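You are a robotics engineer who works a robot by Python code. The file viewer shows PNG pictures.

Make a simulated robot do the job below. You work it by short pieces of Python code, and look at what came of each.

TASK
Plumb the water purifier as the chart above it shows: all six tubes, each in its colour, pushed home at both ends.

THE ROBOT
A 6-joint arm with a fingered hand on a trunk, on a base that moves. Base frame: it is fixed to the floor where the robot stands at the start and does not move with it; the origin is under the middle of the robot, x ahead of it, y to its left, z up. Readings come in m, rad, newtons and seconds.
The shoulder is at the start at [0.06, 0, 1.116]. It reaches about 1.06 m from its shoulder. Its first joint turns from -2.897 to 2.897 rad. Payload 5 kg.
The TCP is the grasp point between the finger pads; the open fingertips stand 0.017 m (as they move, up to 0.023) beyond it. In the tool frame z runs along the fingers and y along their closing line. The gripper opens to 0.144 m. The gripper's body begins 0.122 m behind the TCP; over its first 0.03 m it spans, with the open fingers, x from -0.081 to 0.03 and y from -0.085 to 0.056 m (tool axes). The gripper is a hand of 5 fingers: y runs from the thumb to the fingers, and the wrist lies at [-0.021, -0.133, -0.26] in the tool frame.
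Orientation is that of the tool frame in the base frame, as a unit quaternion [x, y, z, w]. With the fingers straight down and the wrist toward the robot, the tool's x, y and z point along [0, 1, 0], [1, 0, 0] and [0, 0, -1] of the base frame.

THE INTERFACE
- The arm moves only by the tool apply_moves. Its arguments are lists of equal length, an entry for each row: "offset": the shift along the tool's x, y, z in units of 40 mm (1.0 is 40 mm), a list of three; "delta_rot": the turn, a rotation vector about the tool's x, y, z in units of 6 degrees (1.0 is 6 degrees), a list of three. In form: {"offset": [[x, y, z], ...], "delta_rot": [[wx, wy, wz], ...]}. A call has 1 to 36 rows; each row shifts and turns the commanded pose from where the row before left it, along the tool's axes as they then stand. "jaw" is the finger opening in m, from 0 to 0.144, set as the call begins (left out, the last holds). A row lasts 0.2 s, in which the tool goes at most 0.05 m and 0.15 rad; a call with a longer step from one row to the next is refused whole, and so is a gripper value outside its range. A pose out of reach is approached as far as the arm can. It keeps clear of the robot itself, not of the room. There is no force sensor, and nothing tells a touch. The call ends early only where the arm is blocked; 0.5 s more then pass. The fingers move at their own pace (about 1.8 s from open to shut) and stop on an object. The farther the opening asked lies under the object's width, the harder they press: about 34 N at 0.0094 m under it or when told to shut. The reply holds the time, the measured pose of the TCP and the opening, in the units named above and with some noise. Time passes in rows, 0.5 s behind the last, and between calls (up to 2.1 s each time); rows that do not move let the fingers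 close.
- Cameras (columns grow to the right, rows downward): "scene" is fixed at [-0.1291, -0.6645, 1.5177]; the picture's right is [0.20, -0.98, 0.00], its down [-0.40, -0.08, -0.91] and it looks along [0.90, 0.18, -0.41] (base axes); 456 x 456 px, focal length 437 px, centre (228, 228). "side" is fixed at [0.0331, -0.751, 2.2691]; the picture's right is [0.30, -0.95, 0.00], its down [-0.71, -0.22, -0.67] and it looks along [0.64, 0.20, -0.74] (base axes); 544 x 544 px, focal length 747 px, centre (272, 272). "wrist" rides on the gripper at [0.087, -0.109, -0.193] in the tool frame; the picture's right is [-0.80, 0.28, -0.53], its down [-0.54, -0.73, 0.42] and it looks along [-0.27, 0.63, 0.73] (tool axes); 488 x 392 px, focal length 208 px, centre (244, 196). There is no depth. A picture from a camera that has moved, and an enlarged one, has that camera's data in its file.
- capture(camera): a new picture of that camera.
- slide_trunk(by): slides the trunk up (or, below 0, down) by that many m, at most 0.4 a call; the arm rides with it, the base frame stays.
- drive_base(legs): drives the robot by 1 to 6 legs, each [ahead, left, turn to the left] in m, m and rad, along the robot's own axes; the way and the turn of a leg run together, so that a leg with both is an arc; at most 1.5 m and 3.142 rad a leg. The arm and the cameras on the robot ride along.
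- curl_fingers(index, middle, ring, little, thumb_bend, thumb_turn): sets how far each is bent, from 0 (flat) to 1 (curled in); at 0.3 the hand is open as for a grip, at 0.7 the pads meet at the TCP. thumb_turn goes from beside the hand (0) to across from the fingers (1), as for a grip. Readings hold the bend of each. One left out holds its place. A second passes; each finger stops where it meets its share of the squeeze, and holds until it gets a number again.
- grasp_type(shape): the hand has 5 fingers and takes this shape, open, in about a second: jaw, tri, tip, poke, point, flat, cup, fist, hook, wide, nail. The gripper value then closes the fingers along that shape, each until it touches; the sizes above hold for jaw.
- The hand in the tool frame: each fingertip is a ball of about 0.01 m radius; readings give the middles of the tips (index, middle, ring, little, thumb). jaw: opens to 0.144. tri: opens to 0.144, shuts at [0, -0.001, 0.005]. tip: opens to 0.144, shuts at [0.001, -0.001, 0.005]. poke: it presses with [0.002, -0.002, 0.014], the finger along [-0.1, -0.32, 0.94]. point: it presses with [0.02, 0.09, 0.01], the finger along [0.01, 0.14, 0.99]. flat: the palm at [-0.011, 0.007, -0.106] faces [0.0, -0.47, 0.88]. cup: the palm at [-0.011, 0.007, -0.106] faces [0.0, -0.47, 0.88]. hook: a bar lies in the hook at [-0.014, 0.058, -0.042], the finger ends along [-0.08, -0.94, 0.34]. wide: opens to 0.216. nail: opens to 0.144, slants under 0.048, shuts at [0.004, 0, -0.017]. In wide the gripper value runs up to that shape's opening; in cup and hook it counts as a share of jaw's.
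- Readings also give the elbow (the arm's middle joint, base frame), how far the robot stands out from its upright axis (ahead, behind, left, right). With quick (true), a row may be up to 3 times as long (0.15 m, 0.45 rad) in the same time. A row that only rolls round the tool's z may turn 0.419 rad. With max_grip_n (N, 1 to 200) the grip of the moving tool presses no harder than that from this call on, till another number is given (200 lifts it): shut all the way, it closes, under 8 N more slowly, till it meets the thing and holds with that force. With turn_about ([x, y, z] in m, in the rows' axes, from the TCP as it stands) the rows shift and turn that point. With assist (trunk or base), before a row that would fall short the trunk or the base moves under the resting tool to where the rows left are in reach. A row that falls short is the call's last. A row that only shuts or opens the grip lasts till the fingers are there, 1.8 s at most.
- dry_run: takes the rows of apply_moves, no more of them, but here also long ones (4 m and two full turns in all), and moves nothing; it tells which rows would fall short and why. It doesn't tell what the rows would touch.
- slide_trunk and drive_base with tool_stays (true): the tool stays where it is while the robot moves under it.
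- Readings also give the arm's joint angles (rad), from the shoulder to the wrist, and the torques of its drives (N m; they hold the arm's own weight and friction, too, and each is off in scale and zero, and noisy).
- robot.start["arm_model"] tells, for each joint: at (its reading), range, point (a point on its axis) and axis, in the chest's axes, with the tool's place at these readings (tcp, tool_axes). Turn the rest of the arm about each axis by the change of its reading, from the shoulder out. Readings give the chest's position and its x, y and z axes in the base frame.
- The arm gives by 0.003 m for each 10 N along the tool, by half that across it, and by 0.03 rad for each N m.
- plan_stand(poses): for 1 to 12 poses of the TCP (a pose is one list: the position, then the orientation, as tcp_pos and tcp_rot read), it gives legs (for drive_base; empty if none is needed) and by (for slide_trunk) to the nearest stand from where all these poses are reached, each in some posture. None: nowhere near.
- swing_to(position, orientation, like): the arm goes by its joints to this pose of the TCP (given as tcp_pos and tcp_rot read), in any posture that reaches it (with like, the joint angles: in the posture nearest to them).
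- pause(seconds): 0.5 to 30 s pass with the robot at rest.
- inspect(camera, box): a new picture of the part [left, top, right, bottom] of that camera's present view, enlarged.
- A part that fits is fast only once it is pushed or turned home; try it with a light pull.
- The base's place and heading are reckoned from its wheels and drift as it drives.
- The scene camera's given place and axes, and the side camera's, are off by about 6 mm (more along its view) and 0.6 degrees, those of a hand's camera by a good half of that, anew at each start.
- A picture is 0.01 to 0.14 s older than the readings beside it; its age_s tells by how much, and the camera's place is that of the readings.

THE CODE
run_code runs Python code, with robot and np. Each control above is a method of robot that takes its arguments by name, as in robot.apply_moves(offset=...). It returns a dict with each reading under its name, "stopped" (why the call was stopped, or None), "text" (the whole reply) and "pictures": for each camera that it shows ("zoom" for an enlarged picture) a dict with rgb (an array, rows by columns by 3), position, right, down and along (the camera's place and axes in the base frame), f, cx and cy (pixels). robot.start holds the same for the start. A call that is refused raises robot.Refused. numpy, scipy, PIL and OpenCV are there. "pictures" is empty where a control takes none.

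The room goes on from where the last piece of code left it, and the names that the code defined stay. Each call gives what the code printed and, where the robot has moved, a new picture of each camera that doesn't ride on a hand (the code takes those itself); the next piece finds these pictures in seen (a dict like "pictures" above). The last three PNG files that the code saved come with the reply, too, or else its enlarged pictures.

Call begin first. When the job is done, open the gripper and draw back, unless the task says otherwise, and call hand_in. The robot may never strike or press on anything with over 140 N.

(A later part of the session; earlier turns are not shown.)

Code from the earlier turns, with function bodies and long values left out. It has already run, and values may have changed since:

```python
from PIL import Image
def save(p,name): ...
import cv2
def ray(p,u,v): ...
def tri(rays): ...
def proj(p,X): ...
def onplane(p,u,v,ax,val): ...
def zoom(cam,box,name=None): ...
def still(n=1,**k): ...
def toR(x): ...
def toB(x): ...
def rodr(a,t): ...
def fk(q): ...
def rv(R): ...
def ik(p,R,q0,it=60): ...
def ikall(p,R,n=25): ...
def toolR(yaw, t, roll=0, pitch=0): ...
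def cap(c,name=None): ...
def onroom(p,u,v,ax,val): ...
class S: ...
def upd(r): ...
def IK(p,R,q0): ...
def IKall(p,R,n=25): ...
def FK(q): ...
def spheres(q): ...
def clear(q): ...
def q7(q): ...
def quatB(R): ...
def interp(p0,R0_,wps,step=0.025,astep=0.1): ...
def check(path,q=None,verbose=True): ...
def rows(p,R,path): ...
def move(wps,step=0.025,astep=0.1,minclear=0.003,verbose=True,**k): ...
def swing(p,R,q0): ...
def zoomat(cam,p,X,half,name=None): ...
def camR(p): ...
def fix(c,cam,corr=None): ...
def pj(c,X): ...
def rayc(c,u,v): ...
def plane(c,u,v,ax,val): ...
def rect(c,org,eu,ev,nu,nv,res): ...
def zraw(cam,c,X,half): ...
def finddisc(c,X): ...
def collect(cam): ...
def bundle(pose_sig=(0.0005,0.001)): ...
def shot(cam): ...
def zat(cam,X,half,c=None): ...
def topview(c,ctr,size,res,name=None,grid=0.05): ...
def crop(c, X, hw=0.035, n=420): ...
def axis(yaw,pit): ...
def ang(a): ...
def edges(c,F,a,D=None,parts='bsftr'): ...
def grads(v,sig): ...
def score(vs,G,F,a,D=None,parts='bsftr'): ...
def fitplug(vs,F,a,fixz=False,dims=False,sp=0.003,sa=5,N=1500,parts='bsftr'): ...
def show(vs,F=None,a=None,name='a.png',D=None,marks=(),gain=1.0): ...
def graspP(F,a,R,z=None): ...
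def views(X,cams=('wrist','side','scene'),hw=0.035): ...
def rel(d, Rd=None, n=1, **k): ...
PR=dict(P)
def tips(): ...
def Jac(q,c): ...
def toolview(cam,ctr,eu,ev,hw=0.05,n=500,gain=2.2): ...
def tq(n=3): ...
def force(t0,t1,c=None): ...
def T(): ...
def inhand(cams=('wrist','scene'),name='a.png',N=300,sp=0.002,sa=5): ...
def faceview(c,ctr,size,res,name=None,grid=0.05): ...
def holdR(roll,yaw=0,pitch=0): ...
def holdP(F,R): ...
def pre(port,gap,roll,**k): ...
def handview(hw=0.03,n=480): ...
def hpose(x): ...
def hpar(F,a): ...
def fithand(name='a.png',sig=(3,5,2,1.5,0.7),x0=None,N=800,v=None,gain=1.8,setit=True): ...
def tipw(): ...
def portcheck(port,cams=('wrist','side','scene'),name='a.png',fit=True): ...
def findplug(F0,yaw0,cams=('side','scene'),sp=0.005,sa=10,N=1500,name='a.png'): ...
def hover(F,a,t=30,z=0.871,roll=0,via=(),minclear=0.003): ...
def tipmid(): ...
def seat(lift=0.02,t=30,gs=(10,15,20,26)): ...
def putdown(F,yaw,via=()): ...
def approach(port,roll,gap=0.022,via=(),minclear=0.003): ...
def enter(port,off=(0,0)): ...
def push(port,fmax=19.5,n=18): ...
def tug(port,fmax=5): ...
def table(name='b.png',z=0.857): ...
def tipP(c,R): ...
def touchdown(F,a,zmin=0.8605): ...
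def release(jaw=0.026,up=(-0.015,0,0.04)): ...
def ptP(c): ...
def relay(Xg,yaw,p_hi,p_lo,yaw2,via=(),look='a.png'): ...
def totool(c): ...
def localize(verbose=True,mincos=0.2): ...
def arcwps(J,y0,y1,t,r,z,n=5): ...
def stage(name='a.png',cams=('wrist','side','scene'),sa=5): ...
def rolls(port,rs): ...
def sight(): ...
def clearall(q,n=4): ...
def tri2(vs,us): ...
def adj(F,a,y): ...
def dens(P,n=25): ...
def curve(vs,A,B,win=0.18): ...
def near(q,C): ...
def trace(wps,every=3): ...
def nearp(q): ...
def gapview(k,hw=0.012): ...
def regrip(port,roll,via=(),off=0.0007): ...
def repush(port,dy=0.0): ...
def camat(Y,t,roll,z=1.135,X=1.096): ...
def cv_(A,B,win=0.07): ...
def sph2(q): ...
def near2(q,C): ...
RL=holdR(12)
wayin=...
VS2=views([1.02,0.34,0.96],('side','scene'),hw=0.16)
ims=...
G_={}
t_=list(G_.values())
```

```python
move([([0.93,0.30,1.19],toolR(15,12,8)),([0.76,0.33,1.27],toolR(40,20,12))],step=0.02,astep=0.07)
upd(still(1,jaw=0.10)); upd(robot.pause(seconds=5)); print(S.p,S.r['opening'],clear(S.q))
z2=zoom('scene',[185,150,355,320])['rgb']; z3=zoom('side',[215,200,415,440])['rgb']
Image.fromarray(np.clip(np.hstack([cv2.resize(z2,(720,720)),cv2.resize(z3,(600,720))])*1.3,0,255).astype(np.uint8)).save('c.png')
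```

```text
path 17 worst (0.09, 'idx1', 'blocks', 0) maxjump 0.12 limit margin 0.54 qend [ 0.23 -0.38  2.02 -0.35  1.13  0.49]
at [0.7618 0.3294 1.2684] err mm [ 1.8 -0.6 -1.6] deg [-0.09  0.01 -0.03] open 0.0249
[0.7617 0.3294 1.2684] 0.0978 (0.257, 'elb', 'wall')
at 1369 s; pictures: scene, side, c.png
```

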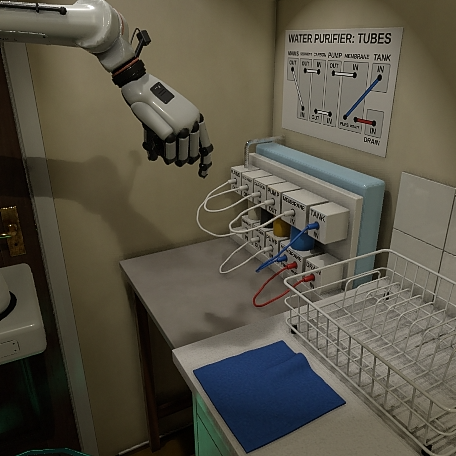

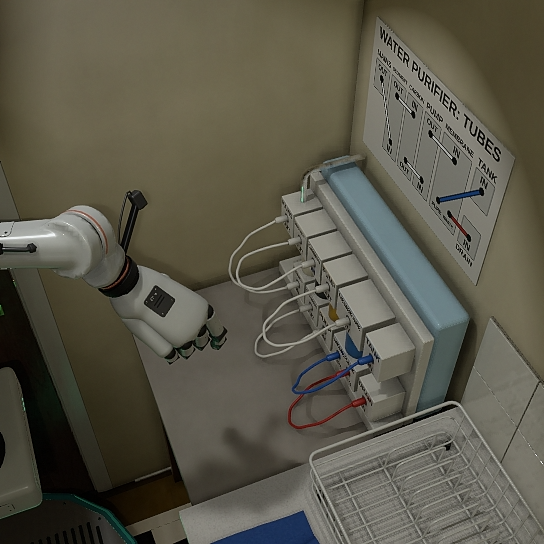

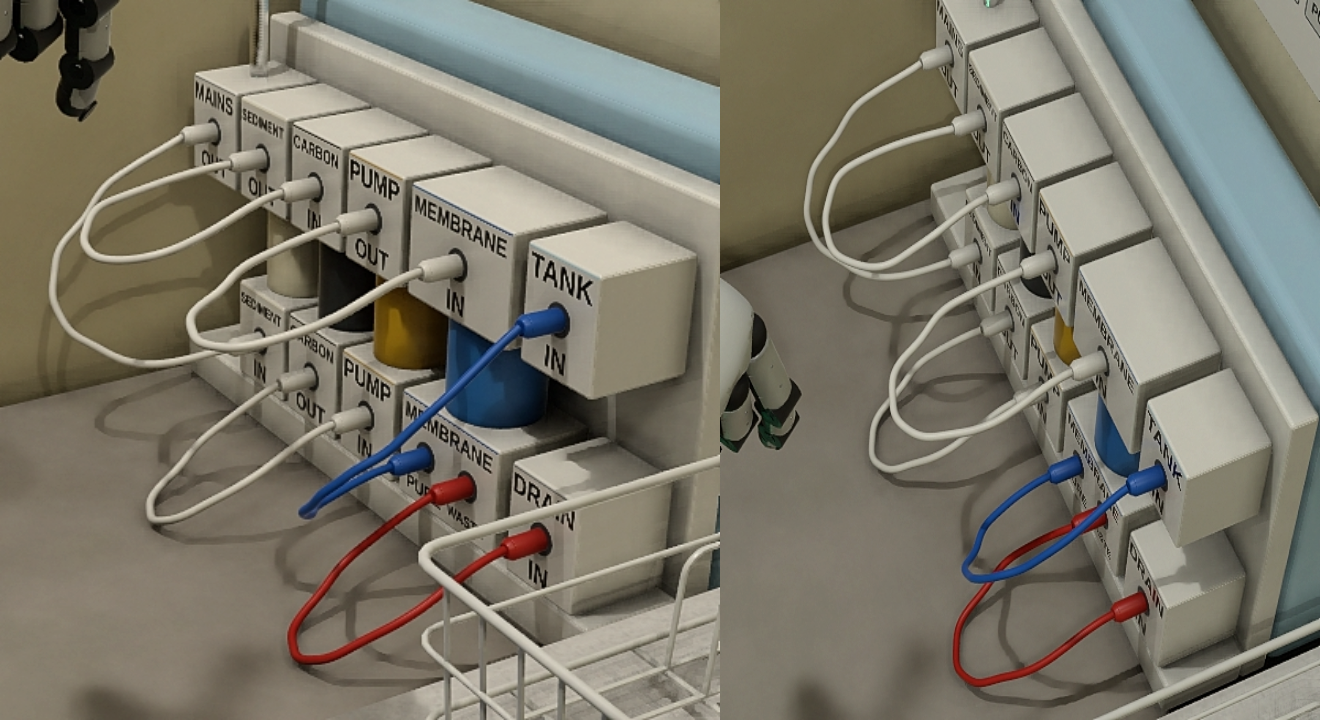

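Request:
hand_in()

```text
Handed in.
```

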